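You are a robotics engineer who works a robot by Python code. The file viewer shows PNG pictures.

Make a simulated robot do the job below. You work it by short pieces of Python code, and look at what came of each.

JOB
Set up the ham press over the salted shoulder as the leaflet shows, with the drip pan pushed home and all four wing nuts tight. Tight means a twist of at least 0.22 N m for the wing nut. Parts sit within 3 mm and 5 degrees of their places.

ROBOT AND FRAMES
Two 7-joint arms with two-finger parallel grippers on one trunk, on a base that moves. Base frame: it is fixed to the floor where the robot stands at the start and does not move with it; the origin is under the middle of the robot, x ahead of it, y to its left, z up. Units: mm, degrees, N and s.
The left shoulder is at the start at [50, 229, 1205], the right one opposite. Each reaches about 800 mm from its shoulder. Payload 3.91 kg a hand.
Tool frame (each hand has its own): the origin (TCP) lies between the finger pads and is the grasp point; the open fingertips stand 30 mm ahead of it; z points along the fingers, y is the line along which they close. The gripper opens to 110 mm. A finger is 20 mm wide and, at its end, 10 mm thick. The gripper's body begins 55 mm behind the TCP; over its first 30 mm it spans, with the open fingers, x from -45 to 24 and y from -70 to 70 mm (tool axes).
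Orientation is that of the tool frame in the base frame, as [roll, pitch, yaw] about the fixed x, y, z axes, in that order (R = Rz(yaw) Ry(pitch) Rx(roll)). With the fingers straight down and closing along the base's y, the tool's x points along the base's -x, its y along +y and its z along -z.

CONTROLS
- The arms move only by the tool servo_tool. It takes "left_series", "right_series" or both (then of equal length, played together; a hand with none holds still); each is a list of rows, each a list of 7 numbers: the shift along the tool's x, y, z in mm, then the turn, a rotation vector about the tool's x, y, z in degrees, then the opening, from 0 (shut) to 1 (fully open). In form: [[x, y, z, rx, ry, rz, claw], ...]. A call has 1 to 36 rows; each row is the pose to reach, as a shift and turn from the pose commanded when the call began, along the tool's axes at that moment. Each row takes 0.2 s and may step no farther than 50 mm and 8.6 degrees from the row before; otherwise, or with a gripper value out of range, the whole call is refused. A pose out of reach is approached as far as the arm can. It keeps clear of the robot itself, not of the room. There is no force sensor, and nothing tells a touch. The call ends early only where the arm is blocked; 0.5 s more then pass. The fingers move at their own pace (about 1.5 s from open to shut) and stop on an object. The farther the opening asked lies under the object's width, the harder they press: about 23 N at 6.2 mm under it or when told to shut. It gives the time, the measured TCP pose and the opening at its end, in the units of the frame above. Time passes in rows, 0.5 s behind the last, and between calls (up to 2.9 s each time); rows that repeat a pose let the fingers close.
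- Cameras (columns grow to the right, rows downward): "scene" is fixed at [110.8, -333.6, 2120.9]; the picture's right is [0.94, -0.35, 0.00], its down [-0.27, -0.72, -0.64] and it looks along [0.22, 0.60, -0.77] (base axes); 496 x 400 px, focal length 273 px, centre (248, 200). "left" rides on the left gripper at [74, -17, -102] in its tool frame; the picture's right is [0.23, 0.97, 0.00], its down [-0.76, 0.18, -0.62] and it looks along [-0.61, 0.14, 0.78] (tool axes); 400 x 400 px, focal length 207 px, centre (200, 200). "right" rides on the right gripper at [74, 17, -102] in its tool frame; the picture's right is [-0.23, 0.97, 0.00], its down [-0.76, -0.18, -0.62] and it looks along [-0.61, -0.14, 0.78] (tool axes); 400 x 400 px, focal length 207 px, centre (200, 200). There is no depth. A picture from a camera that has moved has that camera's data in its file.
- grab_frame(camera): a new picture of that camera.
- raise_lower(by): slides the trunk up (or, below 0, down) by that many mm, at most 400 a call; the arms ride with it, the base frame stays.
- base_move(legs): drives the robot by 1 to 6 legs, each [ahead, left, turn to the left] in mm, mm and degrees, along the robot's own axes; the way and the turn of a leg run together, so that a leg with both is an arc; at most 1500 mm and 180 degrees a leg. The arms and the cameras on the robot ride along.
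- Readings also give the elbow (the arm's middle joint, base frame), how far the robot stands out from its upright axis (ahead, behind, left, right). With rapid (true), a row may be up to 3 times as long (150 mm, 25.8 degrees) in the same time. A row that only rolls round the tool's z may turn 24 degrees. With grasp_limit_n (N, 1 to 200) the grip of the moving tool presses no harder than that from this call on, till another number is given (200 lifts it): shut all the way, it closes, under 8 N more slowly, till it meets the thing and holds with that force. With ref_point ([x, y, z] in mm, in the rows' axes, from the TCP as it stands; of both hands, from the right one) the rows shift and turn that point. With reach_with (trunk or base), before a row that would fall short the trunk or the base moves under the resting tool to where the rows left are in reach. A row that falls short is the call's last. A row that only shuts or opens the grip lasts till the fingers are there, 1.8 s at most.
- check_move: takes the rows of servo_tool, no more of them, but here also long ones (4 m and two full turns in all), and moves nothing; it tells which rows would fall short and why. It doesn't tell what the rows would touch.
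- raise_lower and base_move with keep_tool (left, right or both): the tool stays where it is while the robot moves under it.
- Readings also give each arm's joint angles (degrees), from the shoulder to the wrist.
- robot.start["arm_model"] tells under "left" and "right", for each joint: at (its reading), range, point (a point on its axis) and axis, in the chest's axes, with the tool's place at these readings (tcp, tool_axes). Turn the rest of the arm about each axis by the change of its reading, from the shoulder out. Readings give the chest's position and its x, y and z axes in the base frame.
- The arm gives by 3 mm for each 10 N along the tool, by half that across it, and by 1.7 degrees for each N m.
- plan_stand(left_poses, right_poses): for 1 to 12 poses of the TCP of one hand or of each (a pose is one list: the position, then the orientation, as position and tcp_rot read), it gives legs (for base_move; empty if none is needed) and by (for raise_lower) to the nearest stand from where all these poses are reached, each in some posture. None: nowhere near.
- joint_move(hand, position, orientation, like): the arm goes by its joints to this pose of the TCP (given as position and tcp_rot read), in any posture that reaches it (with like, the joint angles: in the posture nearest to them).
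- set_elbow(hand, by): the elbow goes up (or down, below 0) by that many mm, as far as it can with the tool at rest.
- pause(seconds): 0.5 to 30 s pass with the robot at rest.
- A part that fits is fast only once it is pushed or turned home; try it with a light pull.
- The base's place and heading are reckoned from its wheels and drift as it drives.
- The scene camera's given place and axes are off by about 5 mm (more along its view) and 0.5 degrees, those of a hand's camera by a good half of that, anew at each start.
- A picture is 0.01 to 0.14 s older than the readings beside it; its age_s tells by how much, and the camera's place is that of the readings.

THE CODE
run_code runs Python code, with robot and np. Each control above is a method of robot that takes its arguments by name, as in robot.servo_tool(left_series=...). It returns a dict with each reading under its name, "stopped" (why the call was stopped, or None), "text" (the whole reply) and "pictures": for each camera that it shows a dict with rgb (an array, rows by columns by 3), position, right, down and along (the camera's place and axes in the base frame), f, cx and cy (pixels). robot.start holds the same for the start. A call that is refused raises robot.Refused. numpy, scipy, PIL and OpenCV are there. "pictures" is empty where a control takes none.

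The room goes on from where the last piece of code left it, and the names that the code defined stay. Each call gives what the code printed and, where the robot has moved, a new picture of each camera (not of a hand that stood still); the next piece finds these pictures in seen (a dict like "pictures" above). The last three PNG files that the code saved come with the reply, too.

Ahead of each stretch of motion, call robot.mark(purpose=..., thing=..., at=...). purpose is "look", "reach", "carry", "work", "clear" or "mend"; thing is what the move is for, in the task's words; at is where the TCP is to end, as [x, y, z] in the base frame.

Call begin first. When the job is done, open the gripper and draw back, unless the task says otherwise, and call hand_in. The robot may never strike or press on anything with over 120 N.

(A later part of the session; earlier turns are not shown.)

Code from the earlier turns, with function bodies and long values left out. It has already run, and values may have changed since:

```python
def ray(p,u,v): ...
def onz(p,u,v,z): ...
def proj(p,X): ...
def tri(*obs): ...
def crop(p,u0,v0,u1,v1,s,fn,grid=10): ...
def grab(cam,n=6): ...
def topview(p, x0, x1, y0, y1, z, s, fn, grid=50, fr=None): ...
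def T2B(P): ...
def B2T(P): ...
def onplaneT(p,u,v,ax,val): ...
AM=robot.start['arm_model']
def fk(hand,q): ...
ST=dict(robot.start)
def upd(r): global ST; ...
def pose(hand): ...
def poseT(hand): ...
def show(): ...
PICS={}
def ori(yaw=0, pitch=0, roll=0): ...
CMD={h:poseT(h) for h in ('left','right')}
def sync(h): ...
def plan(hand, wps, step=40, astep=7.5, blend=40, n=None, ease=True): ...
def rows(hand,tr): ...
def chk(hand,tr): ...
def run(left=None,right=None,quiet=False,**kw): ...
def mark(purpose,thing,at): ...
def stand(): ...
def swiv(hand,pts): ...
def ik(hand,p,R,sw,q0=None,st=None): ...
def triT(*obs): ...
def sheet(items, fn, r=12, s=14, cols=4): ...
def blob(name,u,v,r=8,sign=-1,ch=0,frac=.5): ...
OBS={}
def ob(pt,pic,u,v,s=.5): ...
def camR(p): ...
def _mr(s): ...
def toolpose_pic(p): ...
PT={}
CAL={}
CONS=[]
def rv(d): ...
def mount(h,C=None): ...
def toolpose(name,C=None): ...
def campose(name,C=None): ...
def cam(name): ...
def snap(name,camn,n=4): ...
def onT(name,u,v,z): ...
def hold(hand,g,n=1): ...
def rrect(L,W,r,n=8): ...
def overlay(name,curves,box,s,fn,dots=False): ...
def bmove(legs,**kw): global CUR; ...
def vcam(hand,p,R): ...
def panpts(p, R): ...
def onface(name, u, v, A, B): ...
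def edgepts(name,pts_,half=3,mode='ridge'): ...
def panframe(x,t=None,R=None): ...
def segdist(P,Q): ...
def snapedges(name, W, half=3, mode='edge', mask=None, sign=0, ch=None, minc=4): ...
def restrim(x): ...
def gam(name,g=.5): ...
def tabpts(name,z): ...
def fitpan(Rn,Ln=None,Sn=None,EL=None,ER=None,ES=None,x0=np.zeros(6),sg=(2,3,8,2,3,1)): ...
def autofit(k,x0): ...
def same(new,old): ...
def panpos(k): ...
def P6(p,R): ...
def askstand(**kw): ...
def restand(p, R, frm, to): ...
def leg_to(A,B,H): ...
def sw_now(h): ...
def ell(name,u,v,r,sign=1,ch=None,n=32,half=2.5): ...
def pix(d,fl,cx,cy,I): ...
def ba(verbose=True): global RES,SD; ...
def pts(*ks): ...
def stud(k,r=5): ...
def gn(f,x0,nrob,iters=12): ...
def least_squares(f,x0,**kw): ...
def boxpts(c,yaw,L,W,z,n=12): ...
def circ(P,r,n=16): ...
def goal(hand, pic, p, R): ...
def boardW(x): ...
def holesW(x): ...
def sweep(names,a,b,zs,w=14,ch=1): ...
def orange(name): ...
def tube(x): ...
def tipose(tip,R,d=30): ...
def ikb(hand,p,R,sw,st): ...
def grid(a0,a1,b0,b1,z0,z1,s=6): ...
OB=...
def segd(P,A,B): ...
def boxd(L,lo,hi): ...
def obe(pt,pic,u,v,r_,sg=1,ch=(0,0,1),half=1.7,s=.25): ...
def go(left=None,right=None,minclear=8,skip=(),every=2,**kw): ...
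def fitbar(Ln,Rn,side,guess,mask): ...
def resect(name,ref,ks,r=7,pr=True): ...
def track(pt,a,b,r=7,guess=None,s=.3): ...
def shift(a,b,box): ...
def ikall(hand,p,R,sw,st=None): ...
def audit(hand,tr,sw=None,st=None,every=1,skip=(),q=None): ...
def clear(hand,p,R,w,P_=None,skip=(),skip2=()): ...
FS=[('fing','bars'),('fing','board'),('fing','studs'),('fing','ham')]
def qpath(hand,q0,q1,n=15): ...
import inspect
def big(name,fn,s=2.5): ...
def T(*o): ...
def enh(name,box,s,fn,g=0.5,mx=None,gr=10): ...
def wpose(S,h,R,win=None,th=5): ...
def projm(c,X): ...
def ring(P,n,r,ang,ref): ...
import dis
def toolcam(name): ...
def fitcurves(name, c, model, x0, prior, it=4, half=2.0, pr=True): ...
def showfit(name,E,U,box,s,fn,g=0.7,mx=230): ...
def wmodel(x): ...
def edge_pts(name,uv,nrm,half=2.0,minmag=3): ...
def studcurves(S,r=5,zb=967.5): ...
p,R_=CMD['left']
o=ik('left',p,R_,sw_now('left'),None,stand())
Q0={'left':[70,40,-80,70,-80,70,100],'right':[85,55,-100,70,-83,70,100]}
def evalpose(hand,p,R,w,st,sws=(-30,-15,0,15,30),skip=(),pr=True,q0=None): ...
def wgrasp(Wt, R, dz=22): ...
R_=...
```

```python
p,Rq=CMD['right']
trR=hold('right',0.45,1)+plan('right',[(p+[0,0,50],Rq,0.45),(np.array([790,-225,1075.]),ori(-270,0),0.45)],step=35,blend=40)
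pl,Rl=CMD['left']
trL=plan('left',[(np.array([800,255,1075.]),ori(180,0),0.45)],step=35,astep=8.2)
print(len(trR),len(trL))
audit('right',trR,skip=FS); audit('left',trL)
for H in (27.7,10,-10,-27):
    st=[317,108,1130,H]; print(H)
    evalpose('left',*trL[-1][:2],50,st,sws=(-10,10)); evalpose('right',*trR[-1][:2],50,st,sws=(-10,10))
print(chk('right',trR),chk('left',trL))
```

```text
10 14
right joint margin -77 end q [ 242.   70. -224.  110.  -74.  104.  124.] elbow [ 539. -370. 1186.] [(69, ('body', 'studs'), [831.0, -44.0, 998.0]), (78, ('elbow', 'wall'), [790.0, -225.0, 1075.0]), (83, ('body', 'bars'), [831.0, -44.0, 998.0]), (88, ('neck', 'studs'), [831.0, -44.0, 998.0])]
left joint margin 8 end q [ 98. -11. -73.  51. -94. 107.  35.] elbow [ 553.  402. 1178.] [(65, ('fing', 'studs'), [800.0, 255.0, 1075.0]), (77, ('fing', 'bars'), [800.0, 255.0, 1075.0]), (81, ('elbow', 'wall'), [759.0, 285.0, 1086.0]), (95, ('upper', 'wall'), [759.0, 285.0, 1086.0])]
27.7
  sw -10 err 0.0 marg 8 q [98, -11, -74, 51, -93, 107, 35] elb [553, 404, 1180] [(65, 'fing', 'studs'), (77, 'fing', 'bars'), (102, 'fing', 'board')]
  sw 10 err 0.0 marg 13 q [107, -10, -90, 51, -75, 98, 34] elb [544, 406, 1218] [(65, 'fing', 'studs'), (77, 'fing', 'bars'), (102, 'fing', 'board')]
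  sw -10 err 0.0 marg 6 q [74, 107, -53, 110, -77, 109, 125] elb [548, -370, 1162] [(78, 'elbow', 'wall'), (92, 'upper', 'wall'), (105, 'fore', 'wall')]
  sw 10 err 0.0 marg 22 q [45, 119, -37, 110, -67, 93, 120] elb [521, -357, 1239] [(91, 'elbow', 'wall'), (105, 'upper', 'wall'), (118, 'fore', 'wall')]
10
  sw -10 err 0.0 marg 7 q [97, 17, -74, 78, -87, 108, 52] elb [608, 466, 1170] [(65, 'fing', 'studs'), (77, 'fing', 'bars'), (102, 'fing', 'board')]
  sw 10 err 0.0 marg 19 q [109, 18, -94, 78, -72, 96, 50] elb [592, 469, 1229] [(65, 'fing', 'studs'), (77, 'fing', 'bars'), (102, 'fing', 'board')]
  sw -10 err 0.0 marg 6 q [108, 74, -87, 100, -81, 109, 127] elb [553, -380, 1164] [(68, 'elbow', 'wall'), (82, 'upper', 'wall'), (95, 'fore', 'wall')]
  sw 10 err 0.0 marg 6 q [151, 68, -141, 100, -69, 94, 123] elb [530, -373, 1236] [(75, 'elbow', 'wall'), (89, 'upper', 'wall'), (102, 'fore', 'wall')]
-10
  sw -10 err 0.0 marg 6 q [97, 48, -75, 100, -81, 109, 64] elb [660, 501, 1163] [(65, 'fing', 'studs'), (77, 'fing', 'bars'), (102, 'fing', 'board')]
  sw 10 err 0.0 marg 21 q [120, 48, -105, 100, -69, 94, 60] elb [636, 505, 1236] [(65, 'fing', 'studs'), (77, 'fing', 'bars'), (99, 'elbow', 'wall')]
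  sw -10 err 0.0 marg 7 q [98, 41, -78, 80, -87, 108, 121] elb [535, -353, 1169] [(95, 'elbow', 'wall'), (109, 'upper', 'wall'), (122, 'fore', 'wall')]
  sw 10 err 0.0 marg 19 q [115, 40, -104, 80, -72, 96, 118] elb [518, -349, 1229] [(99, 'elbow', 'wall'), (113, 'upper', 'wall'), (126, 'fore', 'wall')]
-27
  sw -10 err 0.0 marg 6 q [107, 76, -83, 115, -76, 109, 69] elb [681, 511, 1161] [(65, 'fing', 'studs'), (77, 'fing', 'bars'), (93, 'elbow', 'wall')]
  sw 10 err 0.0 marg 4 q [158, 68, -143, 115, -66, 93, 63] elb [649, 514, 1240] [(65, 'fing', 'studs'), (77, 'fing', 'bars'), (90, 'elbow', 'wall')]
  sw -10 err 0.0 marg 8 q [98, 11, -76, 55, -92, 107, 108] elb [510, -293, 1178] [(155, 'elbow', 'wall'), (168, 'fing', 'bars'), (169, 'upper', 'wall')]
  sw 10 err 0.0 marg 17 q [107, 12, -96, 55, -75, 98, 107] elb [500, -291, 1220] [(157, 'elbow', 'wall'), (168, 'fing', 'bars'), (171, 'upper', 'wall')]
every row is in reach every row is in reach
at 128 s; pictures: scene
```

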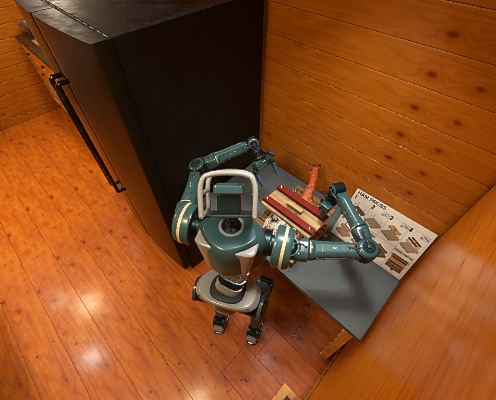

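```python
p,Rq=CMD['right']
for pk in ([830,-30,1055],[815,0,1055],[800,30,1055]):
    print(pk)
    o=evalpose('right',np.array(pk,float),Rq,50,stand(),sws=(-15,-5,5))
    for e in o:
        d=e[2][3][:2]-stand()[:2]; print('    elbow radius',np.hypot(*d).round(),np.degrees(np.arctan2(d[1],d[0])).round())
pl2=np.array([810,265,1060.]); Rl2=ori(180,-15)
for H in (27.7,10,-10,-27):
    st=[317,106+20*(27.7-H)/55,1130,H]; print(H)
    evalpose('left',pl2,Rl2,50,st,sws=(-10,10))
```

```text
[830, -30, 1055]
  sw -15 err 0.0 marg 9 q [85, 75, -62, 110, -80, 106, 155] elb [689, -290, 1130] [(45, 'fing', 'studs'), (56, 'fing', 'bars'), (82, 'fing', 'board')]
  sw -5 err 0.0 marg 17 q [118, 77, -101, 110, -75, 98, 154] elb [678, -298, 1169] [(45, 'fing', 'studs'), (56, 'fing', 'bars'), (82, 'fing', 'board')]
  sw 5 err 0.0 marg 21 q [-34, 107, 47, 110, -70, 90, 151] elb [665, -299, 1209] [(45, 'fing', 'studs'), (56, 'fing', 'bars'), (82, 'fing', 'board')]
    elbow radius 544.0 -47.0
    elbow radius 542.0 -48.0
    elbow radius 535.0 -49.0
[815, 0, 1055]
  sw -15 err 0.0 marg 9 q [85, 71, -62, 113, -80, 106, 162] elb [703, -275, 1129] [(50, 'fing', 'studs'), (56, 'fing', 'bars'), (69, 'fing', 'board')]
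  sw -5 err 0.0 marg 12 q [112, 73, -94, 113, -75, 98, 160] elb [692, -284, 1169] [(50, 'fing', 'studs'), (56, 'fing', 'bars'), (69, 'fing', 'board')]
  sw 5 err 0.0 marg 15 q [137, 71, -123, 113, -70, 90, 157] elb [679, -286, 1209] [(50, 'fing', 'studs'), (56, 'fing', 'bars'), (69, 'fing', 'board')]
    elbow radius 543.0 -45.0
    elbow radius 542.0 -46.0
    elbow radius 534.0 -47.0
[800, 30, 1055]
  sw -15 err 0.0 marg 4 q [86, 67, -63, 115, -80, 106, 168] elb [718, -256, 1129] [(56, 'fing', 'bars'), (59, 'fing', 'board'), (71, 'fing', 'studs')]
  sw -5 err 0.0 marg 6 q [108, 69, -88, 115, -75, 98, 166] elb [707, -266, 1169] [(56, 'fing', 'bars'), (59, 'fing', 'board'), (71, 'fing', 'studs')]
  sw 5 err 0.0 marg 8 q [130, 67, -115, 115, -70, 90, 164] elb [694, -270, 1210] [(56, 'fing', 'bars'), (59, 'fing', 'board'), (71, 'fing', 'studs')]
    elbow radius 541.0 -42.0
    elbow radius 540.0 -44.0
    elbow radius 533.0 -45.0
27.7
  sw -10 err 0.0 marg 20 q [95, -1, -75, 70, -101, 95, 42] elb [540, 452, 1161] [(49, 'fing', 'studs'), (61, 'fing', 'bars'), (86, 'fing', 'board')]
  sw 10 err 0.0 marg 23 q [106, 0, -91, 70, -85, 83, 43] elb [528, 453, 1215] [(49, 'fing', 'studs'), (61, 'fing', 'bars'), (86, 'fing', 'board')]
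10
  sw -10 err 0.0 marg 16 q [94, 23, -74, 91, -99, 99, 56] elb [596, 500, 1154] [(49, 'fing', 'studs'), (61, 'fing', 'bars'), (86, 'fing', 'board')]
  sw 10 err 0.0 marg 30 q [109, 24, -95, 91, -85, 85, 56] elb [578, 503, 1223] [(49, 'fing', 'studs'), (61, 'fing', 'bars'), (86, 'fing', 'board')]
-10
  sw -10 err 0.0 marg 13 q [94, 52, -73, 111, -95, 102, 67] elb [650, 528, 1149] [(49, 'fing', 'studs'), (61, 'fing', 'bars'), (76, 'elbow', 'wall')]
  sw 10 err 0.0 marg 29 q [120, 52, -106, 111, -84, 86, 67] elb [625, 533, 1229] [(49, 'fing', 'studs'), (61, 'fing', 'bars'), (71, 'elbow', 'wall')]
-27
  sw -10 err 0.0 marg 12 q [99, 78, -76, 125, -90, 103, 72] elb [674, 537, 1148] [(49, 'fing', 'studs'), (61, 'fing', 'bars'), (68, 'elbow', 'wall')]
  sw 10 err 0.0 marg 0 q [162, 71, -147, 125, -81, 86, 71] elb [642, 541, 1232] [(49, 'fing', 'studs'), (61, 'fing', 'bars'), (63, 'elbow', 'wall')]
at 128 s; pictures: none, as the robot has not moved
```

```python
p,Rq=CMD['right']
trR=hold('right',0.45,2)+plan('right',[(p+[0,3,55],Rq,0.45)],step=20)
pl2=np.array([865,265,1055.]); Rl2=ori(180,-15)
trL=plan('left',[(pl2,Rl2,0.45)],step=35,astep=8.3)
print(len(trR),len(trL))
for H in (27.7,-27):
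    evalpose('left',pl2,Rl2,50,[317,106+20*(27.7-H)/55,1130,H],sws=(-10,10))
mark('clear','washer',trR[-1][0])
r=go(left=trL,right=trR,skip=FS)
snap('R47','right',n=6); snap('L47','left',n=6)
big('R47','a.png'); big('L47','b.png')
```

```text
7 13
  sw -10 err 0.0 marg 11 q [96, -12, -75, 47, -102, 91, 30] elb [556, 399, 1168] [(47, 'fing', 'studs'), (56, 'fing', 'bars'), (81, 'fing', 'board')]
  sw 10 err 0.0 marg 12 q [104, -11, -92, 47, -84, 83, 31] elb [549, 399, 1203] [(47, 'fing', 'studs'), (56, 'fing', 'bars'), (81, 'fing', 'board')]
  sw -10 err 0.0 marg 14 q [96, 74, -77, 113, -94, 101, 64] elb [690, 522, 1146] [(47, 'fing', 'studs'), (56, 'fing', 'bars'), (81, 'fing', 'board')]
  sw 10 err 0.0 marg 10 q [148, 69, -137, 113, -84, 84, 64] elb [665, 525, 1227] [(47, 'fing', 'studs'), (56, 'fing', 'bars'), (80, 'elbow', 'wall')]
left joint margin 11 end q [  96.  -12.  -75.   47. -103.   91.   30.] elbow [ 556.  397. 1166.] [(81, ('elbow', 'wall'), [761.0, 286.0, 1085.0]), (95, ('upper', 'wall'), [761.0, 286.0, 1085.0]), (108, ('fore', 'wall'), [761.0, 286.0, 1085.0]), (115, ('body', 'studs'), [865.0, 265.0, 1055.0])]
right joint margin 18 end q [ 127.   78. -110.  110.  -74.   97.  152.] elbow [ 669. -305. 1174.] [(69, ('body', 'studs'), [831.0, -44.0, 998.0]), (83, ('body', 'bars'), [831.0, -44.0, 998.0]), (88, ('neck', 'studs'), [831.0, -44.0, 998.0]), (98, ('fing', 'shank'), [831.0, -44.0, 998.0])]
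t 132.0 stopped None base [313.89 104.  ] 27.7 chest z 1129.5 out [626.0, 295.0, 295.0, 590.0]
left [ 864.02  263.63 1056.7 ] [-179.9  -15.     0.3] w 49.8 elb [ 546.88  396.29 1210.5 ] q [106.1, -11.3, -96.1, 46.7, -79.9, 81.1, 30.5]
right [ 831.39  -41.4  1055.4 ] [179.7   6.3 -91. ] w 48.8 elb [ 671.98 -302.94 1156.3 ] q [109.7, 78.7, -90.6, 110.1, -76.4, 100.7, 152.3]
left err [-0.98 -1.37  1.7 ] [0.1, 0.0, 0.33]
right err [ 0.53 -0.42  2.14] [0.2, 0.11, -0.16]
at 132 s; pictures: scene, right, left, a.png, b.png
```

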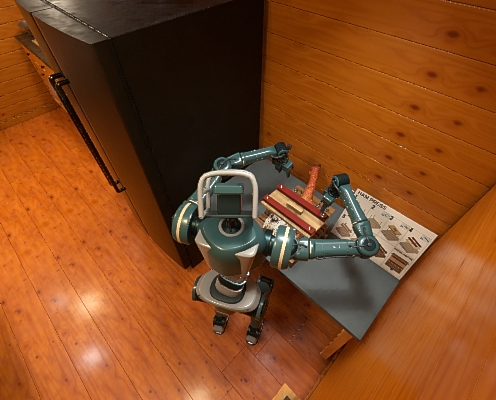

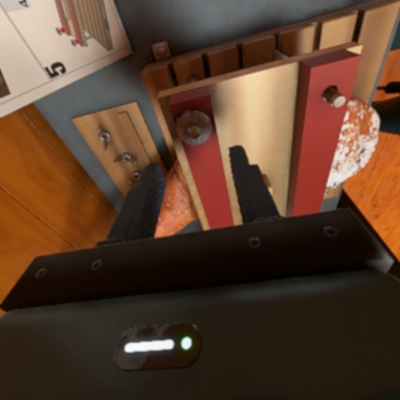

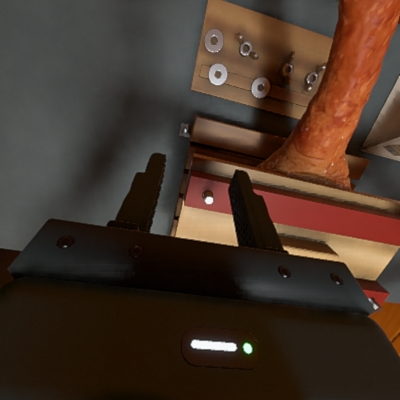

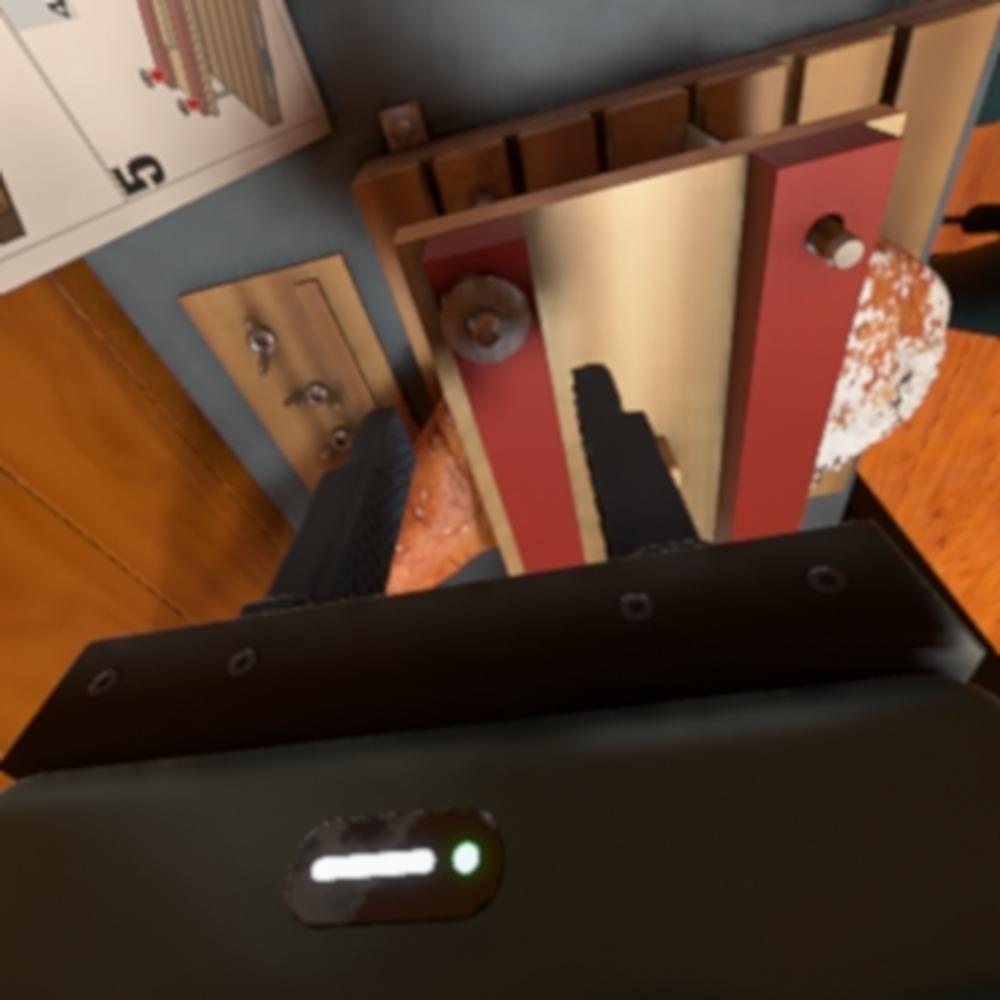

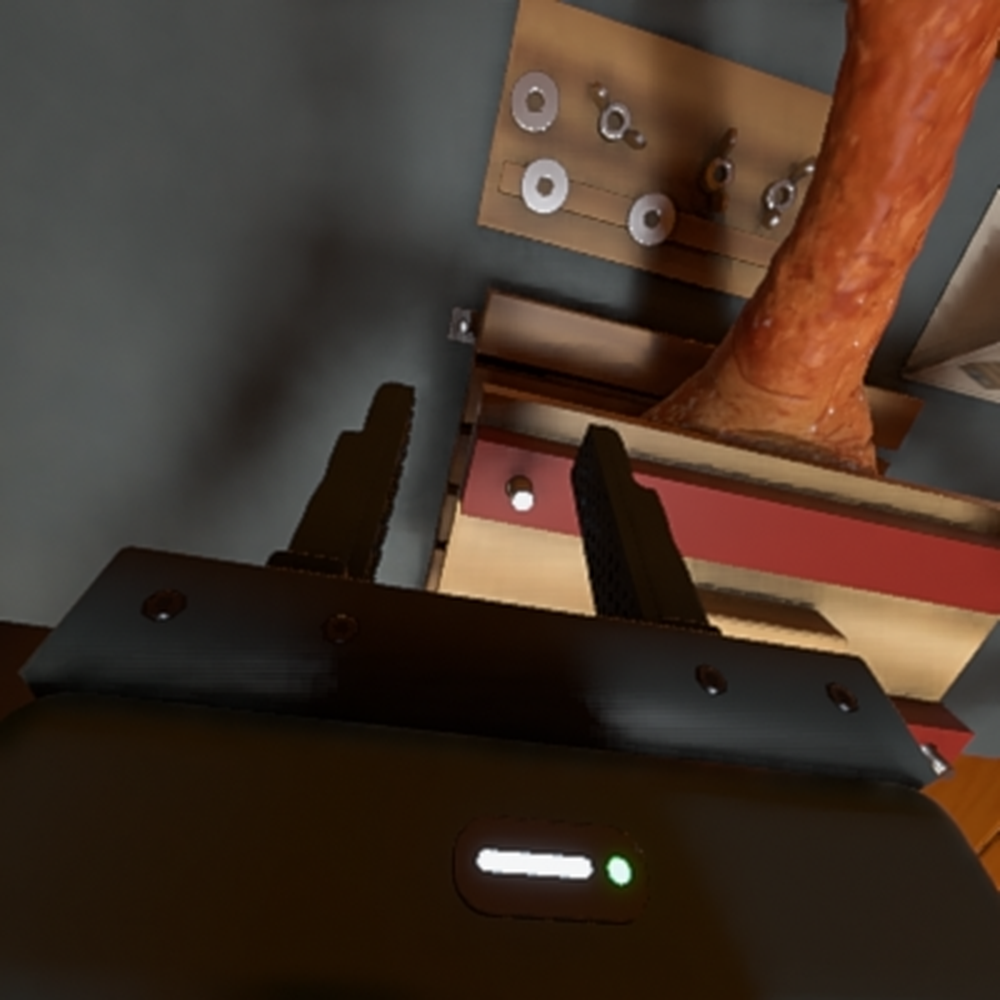

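```python
for k in ['W2','W3','W4','sBL','N2','N3','dBLt','sFR','mBL']: print(k,proj(cam('L47'),PT[k]))
enh('L47',(185,10,335,120),7,'a.png',0.7,240)
```

```text
W2 [260.81  87.23]
W3 [217.93  74.89]
W4 [213.72  41.02]
sBL [209.2  199.33]
N2 [313.63  79.11]
N3 [288.64  70.36]
dBLt [196.19 117.02]
sFR [378.18 308.82]
mBL [208.75  -4.53]
at 132 s; pictures: a.png
```

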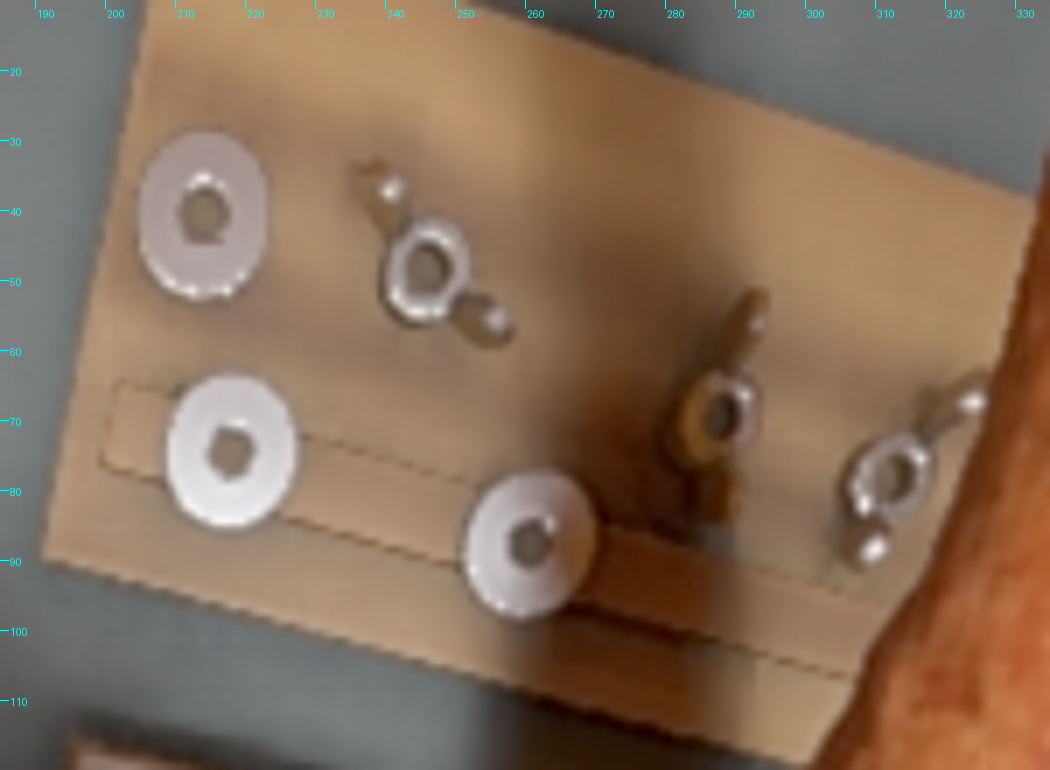

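```python
ob('W2','L47',260.8,87.5,.3); ob('W3','L47',218,74.4,.3); ob('W4','L47',214,40.4,.3)
PT['N4']=np.array([1021,205,778.]); ob('N4','L47',245.8,48.5,.4); ob('N4','R40',45,165,.7)
ob('N3','L47',288,69.4,.5); ob('N2','L47',312.2,77.8,.5)
PT['mFL']=np.array([945,281,766.]); ob('mFL','L47',190.7,89.7,.4)
e=ell('L47',208.6,199.5,4.2,sign=-1,half=1.7)[0]; print(e)
ob('sBL','L47',e[0],e[1],.3)
CONS.append(lambda P:[(P['mFL'][2]-P['mBL'][2])/.3,(P['mFR'][2]-P['mBL'][2])/.3,(P['W2'][2]-P['W3'][2])/.3,(P['W1'][2]-P['W3'][2])/.3,(P['W4'][2]-P['mBL'][2]-6)/.5]+[(P[k][2]-P['N1'][2])/.5 for k in ('N2','N3','N4')])
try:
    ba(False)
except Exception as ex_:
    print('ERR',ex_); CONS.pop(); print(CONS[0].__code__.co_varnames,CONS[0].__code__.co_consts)
for k in ['W1','W2','W3','W4','mBR','mFR','mBL','mFL','rB','rF','N1','N2','N3','N4','sBL']: print(k,PT[k])
print(leg_to(318,126,-27))
```

```text
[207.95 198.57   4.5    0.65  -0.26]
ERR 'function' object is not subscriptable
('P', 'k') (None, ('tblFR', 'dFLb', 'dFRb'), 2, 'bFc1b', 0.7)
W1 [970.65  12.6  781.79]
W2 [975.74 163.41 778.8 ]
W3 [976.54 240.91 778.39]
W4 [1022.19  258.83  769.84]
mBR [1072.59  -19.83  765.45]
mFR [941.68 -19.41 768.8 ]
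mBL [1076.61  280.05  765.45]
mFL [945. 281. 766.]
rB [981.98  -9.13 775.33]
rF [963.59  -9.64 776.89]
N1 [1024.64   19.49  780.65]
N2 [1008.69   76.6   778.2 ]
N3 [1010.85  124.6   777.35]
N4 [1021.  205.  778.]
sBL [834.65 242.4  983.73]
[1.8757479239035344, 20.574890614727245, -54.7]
at 132 s; pictures: none, as the robot has not moved
```

```python
def centroid(name,u,v,r=6,fr=0.5):
    a=(PICS[name]['rgb'].astype(float)/255)**2.2; a=a[...,2]
    u0,v0=int(u-r),int(v-r); s=a[v0:v0+2*r+1,u0:u0+2*r+1]; w=np.clip((s-np.median(s))/(s.max()-np.median(s))-0.25,0,0.5)
    yy,xx=np.mgrid[:s.shape[0],:s.shape[1]]
    return (xx*w).sum()/w.sum()+u0+.5,(yy*w).sum()/w.sum()+v0+.5
print(centroid('L47',208.6,199.5))
ob('sBL','L47',*centroid('L47',208.6,199.5),.3)
CONS.append(lambda P:[(P('mFL')[2]-P('mBL')[2])/.3,(P('mFR')[2]-P('mBL')[2])/.3,(P('W2')[2]-P('W3')[2])/.3,(P('W1')[2]-P('W3')[2])/.3,(P('W4')[2]-P('mBL')[2]-6)/.5]+[(P(k)[2]-P('N1')[2])/.5 for k in ('N2','N3','N4')])
ba(False)
for k in ['W1','W2','W3','W4','mBR','mFR','mBL','mFL','rB','rF','N1','N2','N3','N4','sBL','sFL','sFR','sBR']: print(k,PT[k])
enh('L47',(195,185,225,210),25,'a.png',1,255,5)
```

```text
(np.float64(209.16386088816245), np.float64(200.49993204645213))
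Traceback (most recent call last):
  File "code49", line 6, in gn
    r=f(x);w=np.ones(len(r));w[:nrob]=(1+(r[:nrob]/2)**2)**-.25
  File "code47", line 48, in f
    for c in CONS: r+=list(np.atleast_1d(c(lambda k:C[('pt',k)])))
                                         ~^^^^^^^^^^^^^^^^^^^^^^
  File "code117", line 9, in <lambda>
    CONS.append(lambda P:[(P('mFL')[2]-P('mBL')[2])/.3,(P('mFR')[2]-P('mBL')[2])/.3,(P('W2')[2]-P('W3')[2])/.3,(P('W1')[2]-P('W3')[2])/.3,(P('W4')[2]-P('mBL')[2]-6)/.5]+[(P(k)[2]-P('N1')[2])/.5 for k in ('N2','N3','N4')])
                           ~^^^^^^^
  File "code47", line 48, in <lambda>
    for c in CONS: r+=list(np.atleast_1d(c(lambda k:C[('pt',k)])))
                                                    ~^^^^^^^^^^
KeyError: ('pt', 'mFL')
at 132 s; pictures: none, as the robot has not moved
```

```python
CONS.pop()
CONS.append(lambda P:[(P('mFR')[2]-P('mBL')[2])/.3,(P('W2')[2]-P('W3')[2])/.3,(P('W1')[2]-P('W3')[2])/.3,(P('W4')[2]-P('mBL')[2]-6)/.5]+[(P(k)[2]-P('N1')[2])/.5 for k in ('N2','N3','N4')])
enh('L47',(195,185,225,210),25,'a.png',1,255,5)
print(centroid('L47',208.6,199.5,r=5))
```

```text
(np.float64(209.16024535871912), np.float64(200.48993973799324))
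at 132 s; pictures: a.png
```

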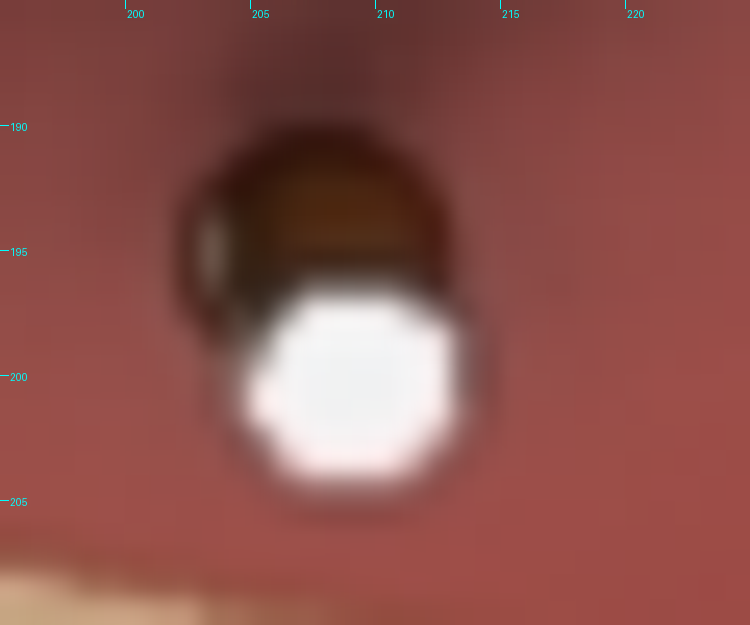

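```python
ba(False)
for k in ['W1','W2','W3','W4','mBR','mFR','mBL','rB','rF','N1','N2','N3','N4','sBL','sFL','sFR','sBR']: print(k,PT[k])
mark('reach','washer',CMD['left'][0])
r=bmove([leg_to(318,126,-27)],keep_tool='left')
print(r['text'][:600] if isinstance(r,dict) else r)
show()
snap('L48','left',n=6); big('L48','a.png')
```

```text
cost 51.5 rms 0.46990876501681383 bad [('fBL', 'L20', [1.2, -0.2])]
W1 [970.98  13.4  780.18]
W2 [974.94 163.66 780.05]
W3 [976.26 240.94 780.07]
W4 [1022.24  258.58  770.38]
mBR [1073.12  -19.44  764.43]
mFR [941.64 -17.88 764.45]
mBL [1077.4   279.89  764.43]
rB [982.41  -8.43 773.59]
rF [963.87  -8.86 774.97]
N1 [1026.59   22.33  775.55]
N2 [1009.74   78.89  775.53]
N3 [1011.57  126.03  775.65]
N4 [1022.82  205.42  775.46]
sBL [834.34 242.32 984.12]
sFL [718.33 243.66 984.14]
sFR [715.   -39.97 984.06]
sBR [831.01 -41.29 984.03]
t 140.1 stopped None base [317.47 127.53] -25.7 chest z 1129.6 out [480.0, 295.0, 587.0, 590.0]
left [ 860.67  276.04 1054.4 ] [179.9 -15.1   1. ] w 49.8 elb [ 669.26  536.79 1181.7 ] q [123.9, 73.6, -108.0, 113.4, -89.3, 93.2, 64.6]
right [ 504.36 -375.35 1054.7 ] [ 179.7    6.3 -144.4] w 48.8 elb [ 201.65 -405.87 1159.4 ] q [113.4, 78.7, -94.7, 110.0, -75.9, 100.1, 152.1]
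clock: 140.1
left_position: [668.7, 608.1, 1054.4]
left_tcp_rot: [179.9, -15.1, 25.5]
left_grip_width: 49.8
left_joint angles: [123.9, 73.6, -108.0, 113.4, -89.3, 93.2, 64.6]
left_elbow: [386.4, 766.0, 1181.7]
right_position: [614.6, -132.4, 1054.7]
right_tcp_rot: [179.7, 6.3, -119.9]
right_grip_width: 48.8
right_joint angles: [113.4, 78.7, -94.7, 110.0, -75.9, 100.1, 152.1]
right_elbow: [351.8, -285.7, 1159.4]
trunk travel left (down, up): [-349.0, 154.0]
robot x, y, heading: [236.0, 247.7, -1.2]
stands out: [480.0, 295.0, 587.0, 590.0]
chest position: [235.8, 244.6, 1129.6]
chest axes: [[0.9
t 140.1 stopped None base [317.47 127.53] -25.7 chest z 1129.6 out [480.0, 295.0, 587.0, 590.0]
left [ 860.67  276.04 1054.4 ] [179.9 -15.1   1. ] w 49.8 elb [ 669.26  536.79 1181.7 ] q [123.9, 73.6, -108.0, 113.4, -89.3, 93.2, 64.6]
right [ 504.36 -375.35 1054.7 ] [ 179.7    6.3 -144.4] w 48.8 elb [ 201.65 -405.87 1159.4 ] q [113.4, 78.7, -94.7, 110.0, -75.9, 100.1, 152.1]
at 140 s; pictures: scene, right, left, a.png
```

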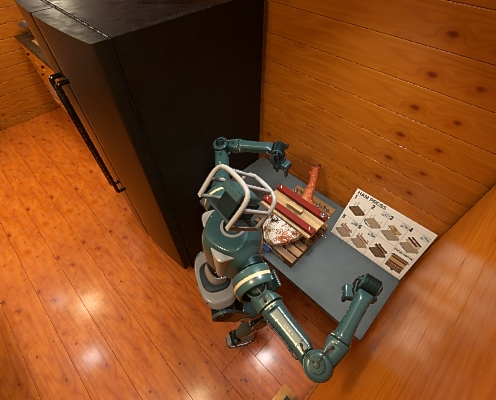

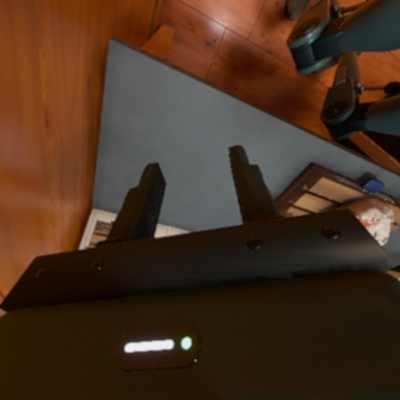

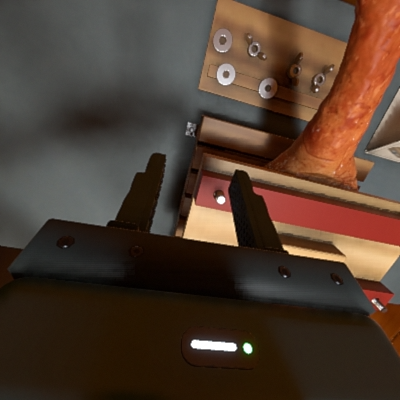

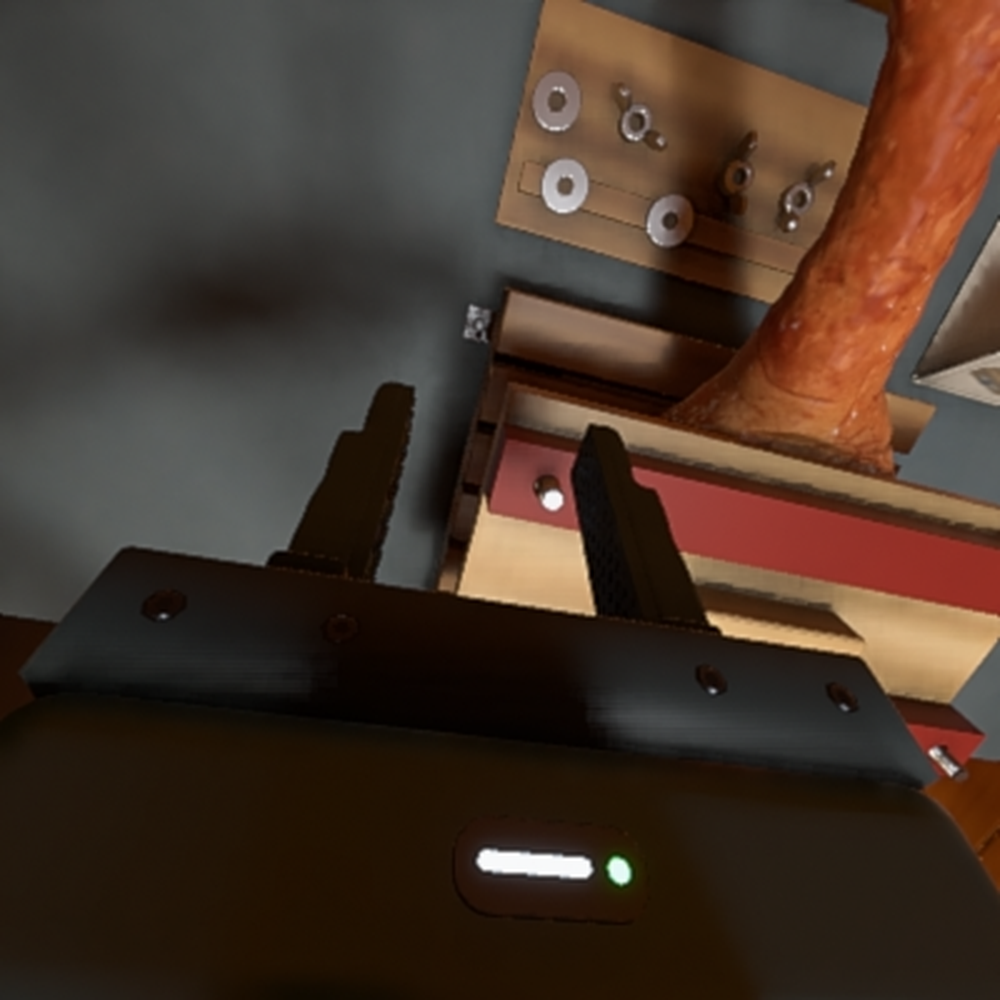

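```python
snap('R48','right',n=4)
for k in ['W2','W3','W4','N2','N3','N4','mFL']:
    print(k,track(k,'L47','L48',r=7), proj(cam('L48'),PT[k]))
ob('sBL','L48',*centroid('L48',220,200),.3); print(OBS[('sBL','L48')],proj(cam('L48'),PT['sBL']))
print(proj(cam('R48'),PT['tblFR']),proj(cam('R48'),PT['dFRt']),proj(cam('R48'),PT['leaf']))
enh('R48',(90,20,130,60),20,'a.png',0.7,200,5)
enh('R48',(290,145,330,185),20,'b.png',0.7,200,5)
```

```text
W2 (array([7.46, 0.58]), np.float64(2.975752236053797)) [268.15  87.93]
W3 (array([ -0.71, -10.15]), np.float64(117.36953758770757)) [225.69  74.49]
W4 (array([-5.02, -2.56]), np.float64(168.15976341873807)) [222.2  40.2]
N2 (array([-0.4 ,  0.67]), np.float64(193.01795469838106)) [319.18  79.34]
N3 (array([0.1 , 1.83]), np.float64(90.15702578885494)) [295.25  70.47]
N4 (array([ 5.33, 11.01]), np.float64(144.13501372467405)) [254.01  48.81]
mFL (array([-5.72,  1.14]), np.float64(83.11501726929102)) [197.55  89.35]
(np.float64(221.22003598021183), np.float64(200.2261726029219), 0.3) [220.72 200.09]
[110.88  41.93] [322.78 178.11] [ 93.73 209.15]
at 140 s; pictures: a.png, b.png
```

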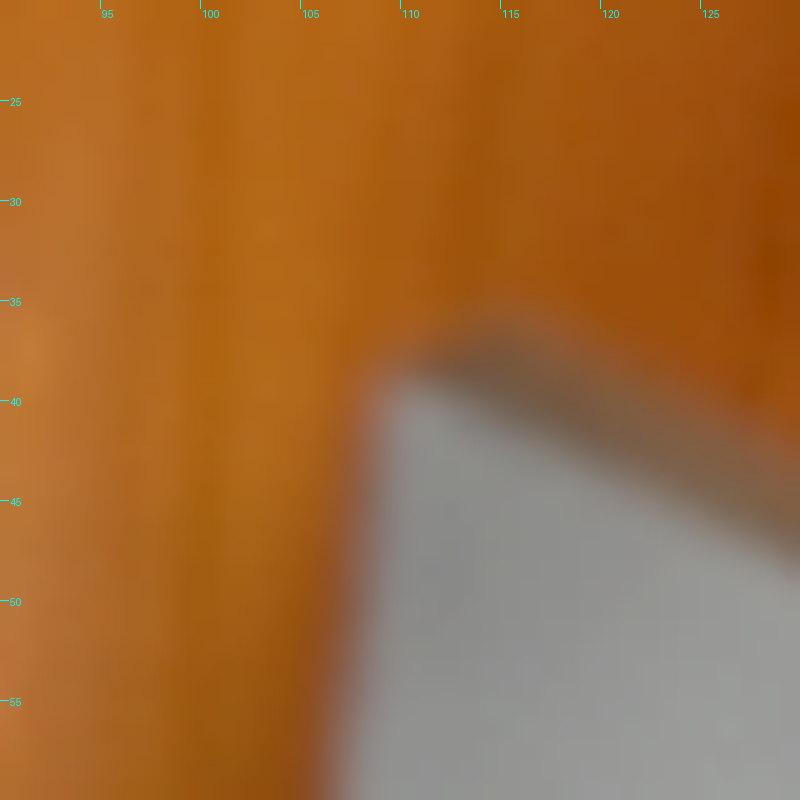

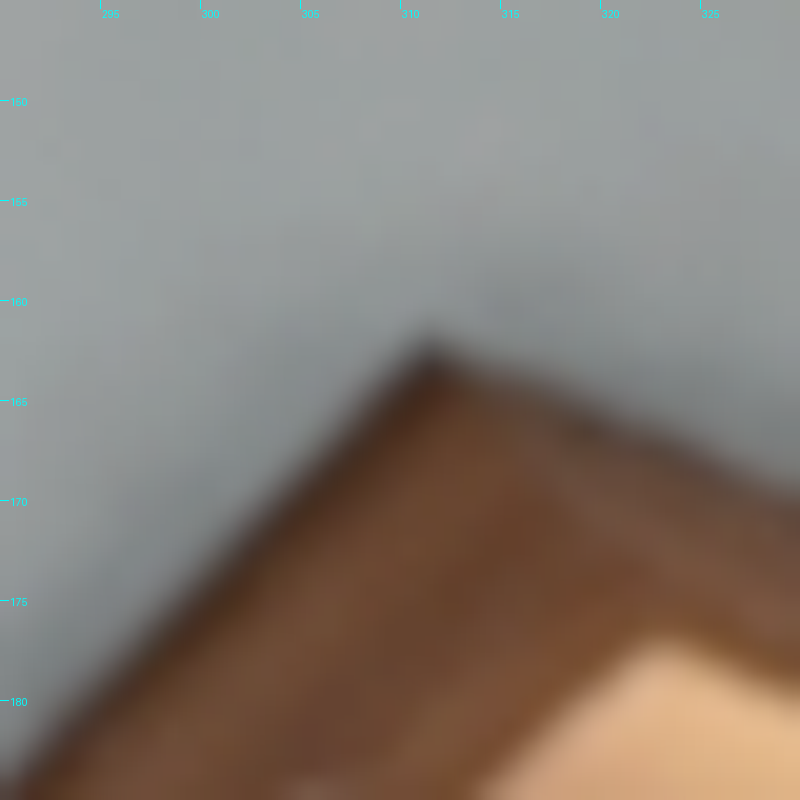

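```python
for k in ['W2','W3','W4','N2','N3','N4','mFL']:
    g=np.array(proj(cam('L48'),PT[k]))-np.array(proj(cam('L47'),PT[k]))
    print(k,g,track(k,'L47','L48',r=7,guess=g), OBS[(k,'L48')])
ob('tblFR','R48',108.7,38.3,.7); ob('dFRt','R48',323.2,176.7,.7); ob('dFRb','R48',311.3,161,.7)
ba(True)
for k in ['W2','W3','W4','mBL','mFL','N1','N2','N3','N4','sBL','sFL','sFR','sBR']: print(k,PT[k])
```

```text
W2 [7.23 0.56] (array([-249.95,  -72.33]), np.float64(150.95291165738863)) (np.float64(10.84524244921357), np.float64(15.16889485255575), 0.3)
W3 [ 7.66 -0.15] (array([-218.93,  -74.44]), np.float64(120.94453081560678)) (np.float64(-0.9265483198388215), np.float64(-0.039136449672944364), 0.3)
W4 [ 8.28 -0.3 ] (array([-215.06,  -41.66]), np.float64(143.40244045354186)) (np.float64(-1.0553944874548888), np.float64(-1.2590385099292256), 0.3)
N2 [6.99 1.38] (array([-305.23, -114.38]), np.float64(186.6654533560748)) (np.float64(6.973392072264861), np.float64(-36.58145911657173), 0.3)
N3 [7.41 0.99] (array([-281.05,  -85.75]), np.float64(45.91932325396423)) (np.float64(6.954685900044197), np.float64(-16.35000427898078), 0.3)
N4 [8.14 0.27] (array([-237.98,  -50.23]), np.float64(188.58297630499928)) (np.float64(7.816509200620487), np.float64(-1.7251945409866023), 0.3)
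mFL [ 7.   -0.51] (array([-184.82, -132.63]), np.float64(119.98044990593914)) (np.float64(5.884470715983253), np.float64(-42.9260757399141), 0.3)
left [ 7.07 -1.63 -1.89 -0.69 -0.26  0.35] +- [0.41 0.3  0.6  0.06 0.06 0.08]
right [ 0.29  3.82 -0.43  0.3  -0.49 -0.08] +- [0.4  0.24 0.57 0.06 0.08 0.06]
scene [-11.57 -46.91  82.87   1.88  -6.28  -8.92] +- [5.56 5.34 3.33 0.17 0.18 0.25]
fing [ 0.39  1.17 -0.19] +- [0.13 0.21 0.5 ]
('I', 'left') [ 0. -0.  0.  0.] +- [0. 0. 0. 0.]
('I', 'right') [-0. -0. -0. -0.] +- [0. 0. 0. 0.]
('I', 'scene') [0. 0. 0. 0.] +- [0. 0. 0. 0.]
('st', 0) [ -2.32 244.45  11.38] +- [1.68 1.77 0.27]
('st', 1) [  1.81 248.56  12.01] +- [1.44 1.57 0.26]
('st', 2) [ -2.8  251.33  11.93] +- [1.77 1.79 0.3 ]
('st', 3) [  6.94 249.52  12.28] +- [1.31 1.49 0.25]
('st', 4) [  6.64 248.71  12.2 ] +- [1.26 1.48 0.24]
('st', 5) [-0. -0. -0.] +- [0. 0. 0.]
cost 814360.2 rms 72.181524322333 bad [('bNL', 'R0', [-0.3, 0.8]), ('bNL', 'R1', [-0.5, -0.8]), ('bNR', 'R0', [-0.4, -1.1]), ('bNR', 'R3', [0.0, 1.0]), ('bFR', 'R3', [0.0, 1.4]), ('bFc1', 'R2', [-1.2, 0.5]), ('bFc2', 'R3', [0.1, 1.6]), ('bFc1b', 'R2', [-1.2, 0.6]), ('bFc1b', 'R3', [0.5, 1.6]), ('leaf', 'R2', [-1.1, 0.5]), ('leaf', 'R3', [-0.2, 1.2]), ('dFRb', 'R1', [-1.2, -0.3]), ('bNR', 'R4', [0.9, 1.0]), ('tab1', 'R4', [0.4, 1.9]), ('tab2', 'R4', [0.2, 2.0]), ('bFc1b', 'R4', [-0.4, 1.3]), ('tblFR', 'R4', [0.1, 1.3]), ('tblFR', 'R0', [-1.4, -1.1]), ('tblFR', 'S0', [1.3, 0.7]), ('dBLt', 'L12', [0.2, -1.6]), ('sBL', 'L20', [0.6, 0.7]), ('sFR', 'R20', [0.0, 0.7]), ('hBR', 'L20', [-0.2, 1.0]), ('mBL', 'S0', [-0.8, 1.3]), ('cFR', 'L12', [-0.2, 1.4]), ('fBL', 'L12', [0.1, -2.2]), ('bFL', 'R24', [0.2, 0.6]), ('W1', 'R24', [0.6, -0.1]), ('mBR', 'R24', [0.5, 0.0]), ('sBL', 'L27', [-0.1, 0.6]), ('sBL', 'L28', [-0.1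, 0.8]), ('bNL', 'L28', [0.3, -0.7]), ('W2', 'L27', [-2.2, 0.4]), ('W3', 'L27', [-2.5, 0.3]), ('W2', 'L28', [-2.8, 0.4]), ('W3', 'L28', [-2.7, 0.3]), ('W2', 'L20', [-0.5, 1.2]), ('W3', 'L20', [-0.4, 1.7]), ('sBR', 'R40', [0.6, -1.2]), ('mBR', 'R41', [-1.8, -0.1]), ('mBR', 'R42', [-1.2, -0.3]), ('mFR', 'R42', [-1.7, -0.3]), ('W1', 'R42', [-0.9, 0.0]), ('rF', 'R42', [-1.5, -0.2]), ('W3', 'R40', [-1.2, 0.7]), ('N2', 'R40', [-10.5, 1.6]), ('N2', 'R41', [-6.8, 12.1]), ('N3', 'R40', [-11.5, 0.9]), ('N3', 'R41', [-8.0, 10.6]), ('W2', 'L47', [-0.2, -1.2]), ('W3', 'L47', [-0.5, -0.9]), ('W4', 'L47', [-0.5, 1.1]), ('N4', 'L47', [-11.2, 0.1]), ('N4', 'R40', [-1.8, 9.2]), ('N3', 'L47', [-1.1, -13.2]), ('N2', 'L47', [-0.1, -10.5]), ('mFL', 'L47', [-65.8, -111.0]), ('sBL', 'L47', [0.7, -0.4]), ('W2', 'L48', [61.7, 21.5]), ('W3', 'L48', [16.7, 33.0]), ('W4', 'L48', [-0.6, -2.9]), ('N2', 'L48', [114.4, 35.0]), ('N3', 'L48', [77.7, 8.1]), ('N4', 'L48', [11.5, -0.8]), ('mFL', 'L48', [86.1, 28.7]), ('sBL', 'L48', [-310.2, -28.8]), ('tblFR', 'R48', [92.5, 111.7]), ('dFRt', 'R48', [47.5, 33.8]), ('dFRb', 'R48', [45.2, 32.9])]
W2 [963.41 462.14 782.93]
W3 [948.79 537.53 782.88]
W4 [988.14 562.65 770.13]
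mBL [1038.27  595.62  764.52]
mFL [ 1.48e+12  1.82e+12 -5.00e+12]
N1 [1043.01  327.17  783.4 ]
N2 [1024.15  397.51  783.16]
N3 [1018.59  445.49  783.47]
N4 [990.65 528.09 783.56]
sBL [809.02 506.56 981.93]
sFL [693.67 483.26 981.74]
sFR [750.15 204.34 982.1 ]
sBR [865.55 227.66 982.26]
at 140 s; pictures: none, as the robot has not moved
```

```python
good={'sBL':[834.34,242.32,984.12],'sFL':[718.33,243.66,984.14],'sFR':[715,-39.97,984.06],'sBR':[831.01,-41.29,984.03],'mBL':[1077.4,279.89,764.43]}
A_=np.array([PT[k][:2] for k in good]);B_=np.array([good[k][:2] for k in good])
Hh=(A_-A_.mean(0)).T@(B_-B_.mean(0)); U_,_,V_=np.linalg.svd(Hh); R2d=V_.T@U_.T
for k in PT: PT[k]=np.r_[R2d@(PT[k][:2]-A_.mean(0))+B_.mean(0),PT[k][2]]
PT['mFL']=np.array([945,281,765.])
for k,v in dict(W2=[974.9,163.7,780],W3=[976.3,240.9,780],N2=[1009.7,78.9,775.5],N3=[1011.6,126,775.6],N4=[1022.8,205.4,775.5],N1=[1026.6,22.3,775.5]).items(): PT[k]=np.array(v,float)
for k in list(CAL):
    if isinstance(k,tuple): CAL[k]=CAL[k]*0
CAL['left']=np.array([5.76,-0.66,-3.1,-0.14,0.18,0.16]);CAL['right']=np.array([-1.15,3.52,-0.37,0.29,-0.1,-0.14]);CAL['scene']=np.array([1.51,3.86,-0.12,-0.13,0.23,1.0]);CAL['fing']=np.array([0.31,0.88,-0.71])
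for k in ['W2','W3','W4','N2','N3','N4','mFL']:
    g=np.array(proj(cam('L48'),PT[k]))-np.array(proj(cam('L47'),PT[k]))+np.array(OBS[(k,'L47')][:2])
    print(k,g,track(k,'L47','L48',r=7,guess=g), OBS[(k,'L48')])
```

```text
W2 [268.05  87.93] (array([7.46, 0.58]), np.float64(2.9757692662244617)) (np.float64(268.25632215428874), np.float64(88.0833300112085), 0.3)
W3 [225.6  74.1] (array([ 8.08, -0.17]), np.float64(2.6477616209989256)) (np.float64(226.08280441973676), np.float64(74.2308474916212), 0.3)
W4 [222.2   39.84] (array([ 8.7 , -0.16]), np.float64(12.600155154384618)) (np.float64(222.69670567986296), np.float64(40.238619538692326), 0.3)
N2 [319.31  79.01] (array([7.01, 1.45]), np.float64(15.738338395546757)) (np.float64(319.212310328716), np.float64(79.25332056342778), 0.3)
N3 [295.48  70.21] (array([7.79, 1.48]), np.float64(8.44336933849656)) (np.float64(295.7898192775963), np.float64(70.87740499920417), 0.3)
N4 [253.93  48.54] (array([8.4 , 0.44]), np.float64(15.845503914085889)) (np.float64(254.1954480194536), np.float64(48.93969832911564), 0.3)
mFL [197.57  89.07] (array([ 7.57, -0.47]), np.float64(7.896859134091688)) (np.float64(198.2708966003804), np.float64(89.2289152925028), 0.3)
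at 140 s; pictures: none, as the robot has not moved
```

```python
CONS.append(lambda P:[(P('mFL')[2]-P('mBL')[2])/.3])
ba(True); ba(False)
for k in ['W2','W3','W4','mBL','mFL','N1','N2','N3','N4','sBL','sFL','sFR','sBR']: print(k,PT[k])
print(stand(),CMD['left'][0],toolpose('L48')[0],sw_now('left'))
```

```text
left [ 5.8  -0.54 -2.79 -0.14  0.13  0.19] +- [0.39 0.27 0.59 0.06 0.06 0.07]
right [-1.24  3.57 -0.09  0.31 -0.11 -0.14] +- [0.38 0.23 0.56 0.06 0.07 0.06]
scene [ 1.1   4.49 -2.08 -0.14  0.25  1.05] +- [4.95 5.04 2.78 0.16 0.17 0.15]
fing [ 0.3   0.8  -0.67] +- [0.13 0.21 0.5 ]
('I', 'left') [-0. -0. -0. -0.] +- [0. 0. 0. 0.]
('I', 'right') [-0. -0. -0. -0.] +- [0. 0. 0. 0.]
('I', 'scene') [-0.  0. -0. -0.] +- [0. 0. 0. 0.]
('st', 0) [-0.74 -3.25 -0.52] +- [1.14 1.09 0.14]
('st', 1) [-0.97 -0.54 -0.12] +- [0.88 0.84 0.12]
('st', 2) [-0.5   1.74 -0.04] +- [1.26 1.18 0.2 ]
('st', 3) [ 0.21 -0.87 -0.03] +- [0.78 0.76 0.12]
('st', 4) [-0.56 -0.98 -0.05] +- [0.7  0.74 0.11]
('st', 5) [0. 0. 0.] +- [0. 0. 0.]
cost 55.4 rms 0.4674782823013793 bad [('fBL', 'L20', [1.2, -0.2])]
cost 55.4 rms 0.46745277345502273 bad [('fBL', 'L20', [1.2, -0.2])]
W2 [974.39 162.71 780.  ]
W3 [976.03 239.93 780.01]
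W4 [1021.86  257.45  770.41]
mBL [1076.98  278.79  764.46]
mFL [945.1  279.49 764.47]
N1 [1025.96   21.15  775.45]
N2 [1009.34   78.07  775.34]
N3 [1010.87  124.57  775.64]
N4 [1022.34  204.48  775.35]
sBL [833.89 241.42 984.14]
sFL [717.82 242.88 984.15]
sFR [714.24 -40.93 984.08]
sBR [830.31 -42.37 984.06]
[ 316.    124.79 1129.6   -25.7 ] [ 860.67  276.04 1054.4 ] [ 860.51  275.75 1054.04] -0.8193003299989546
at 140 s; pictures: none, as the robot has not moved
```

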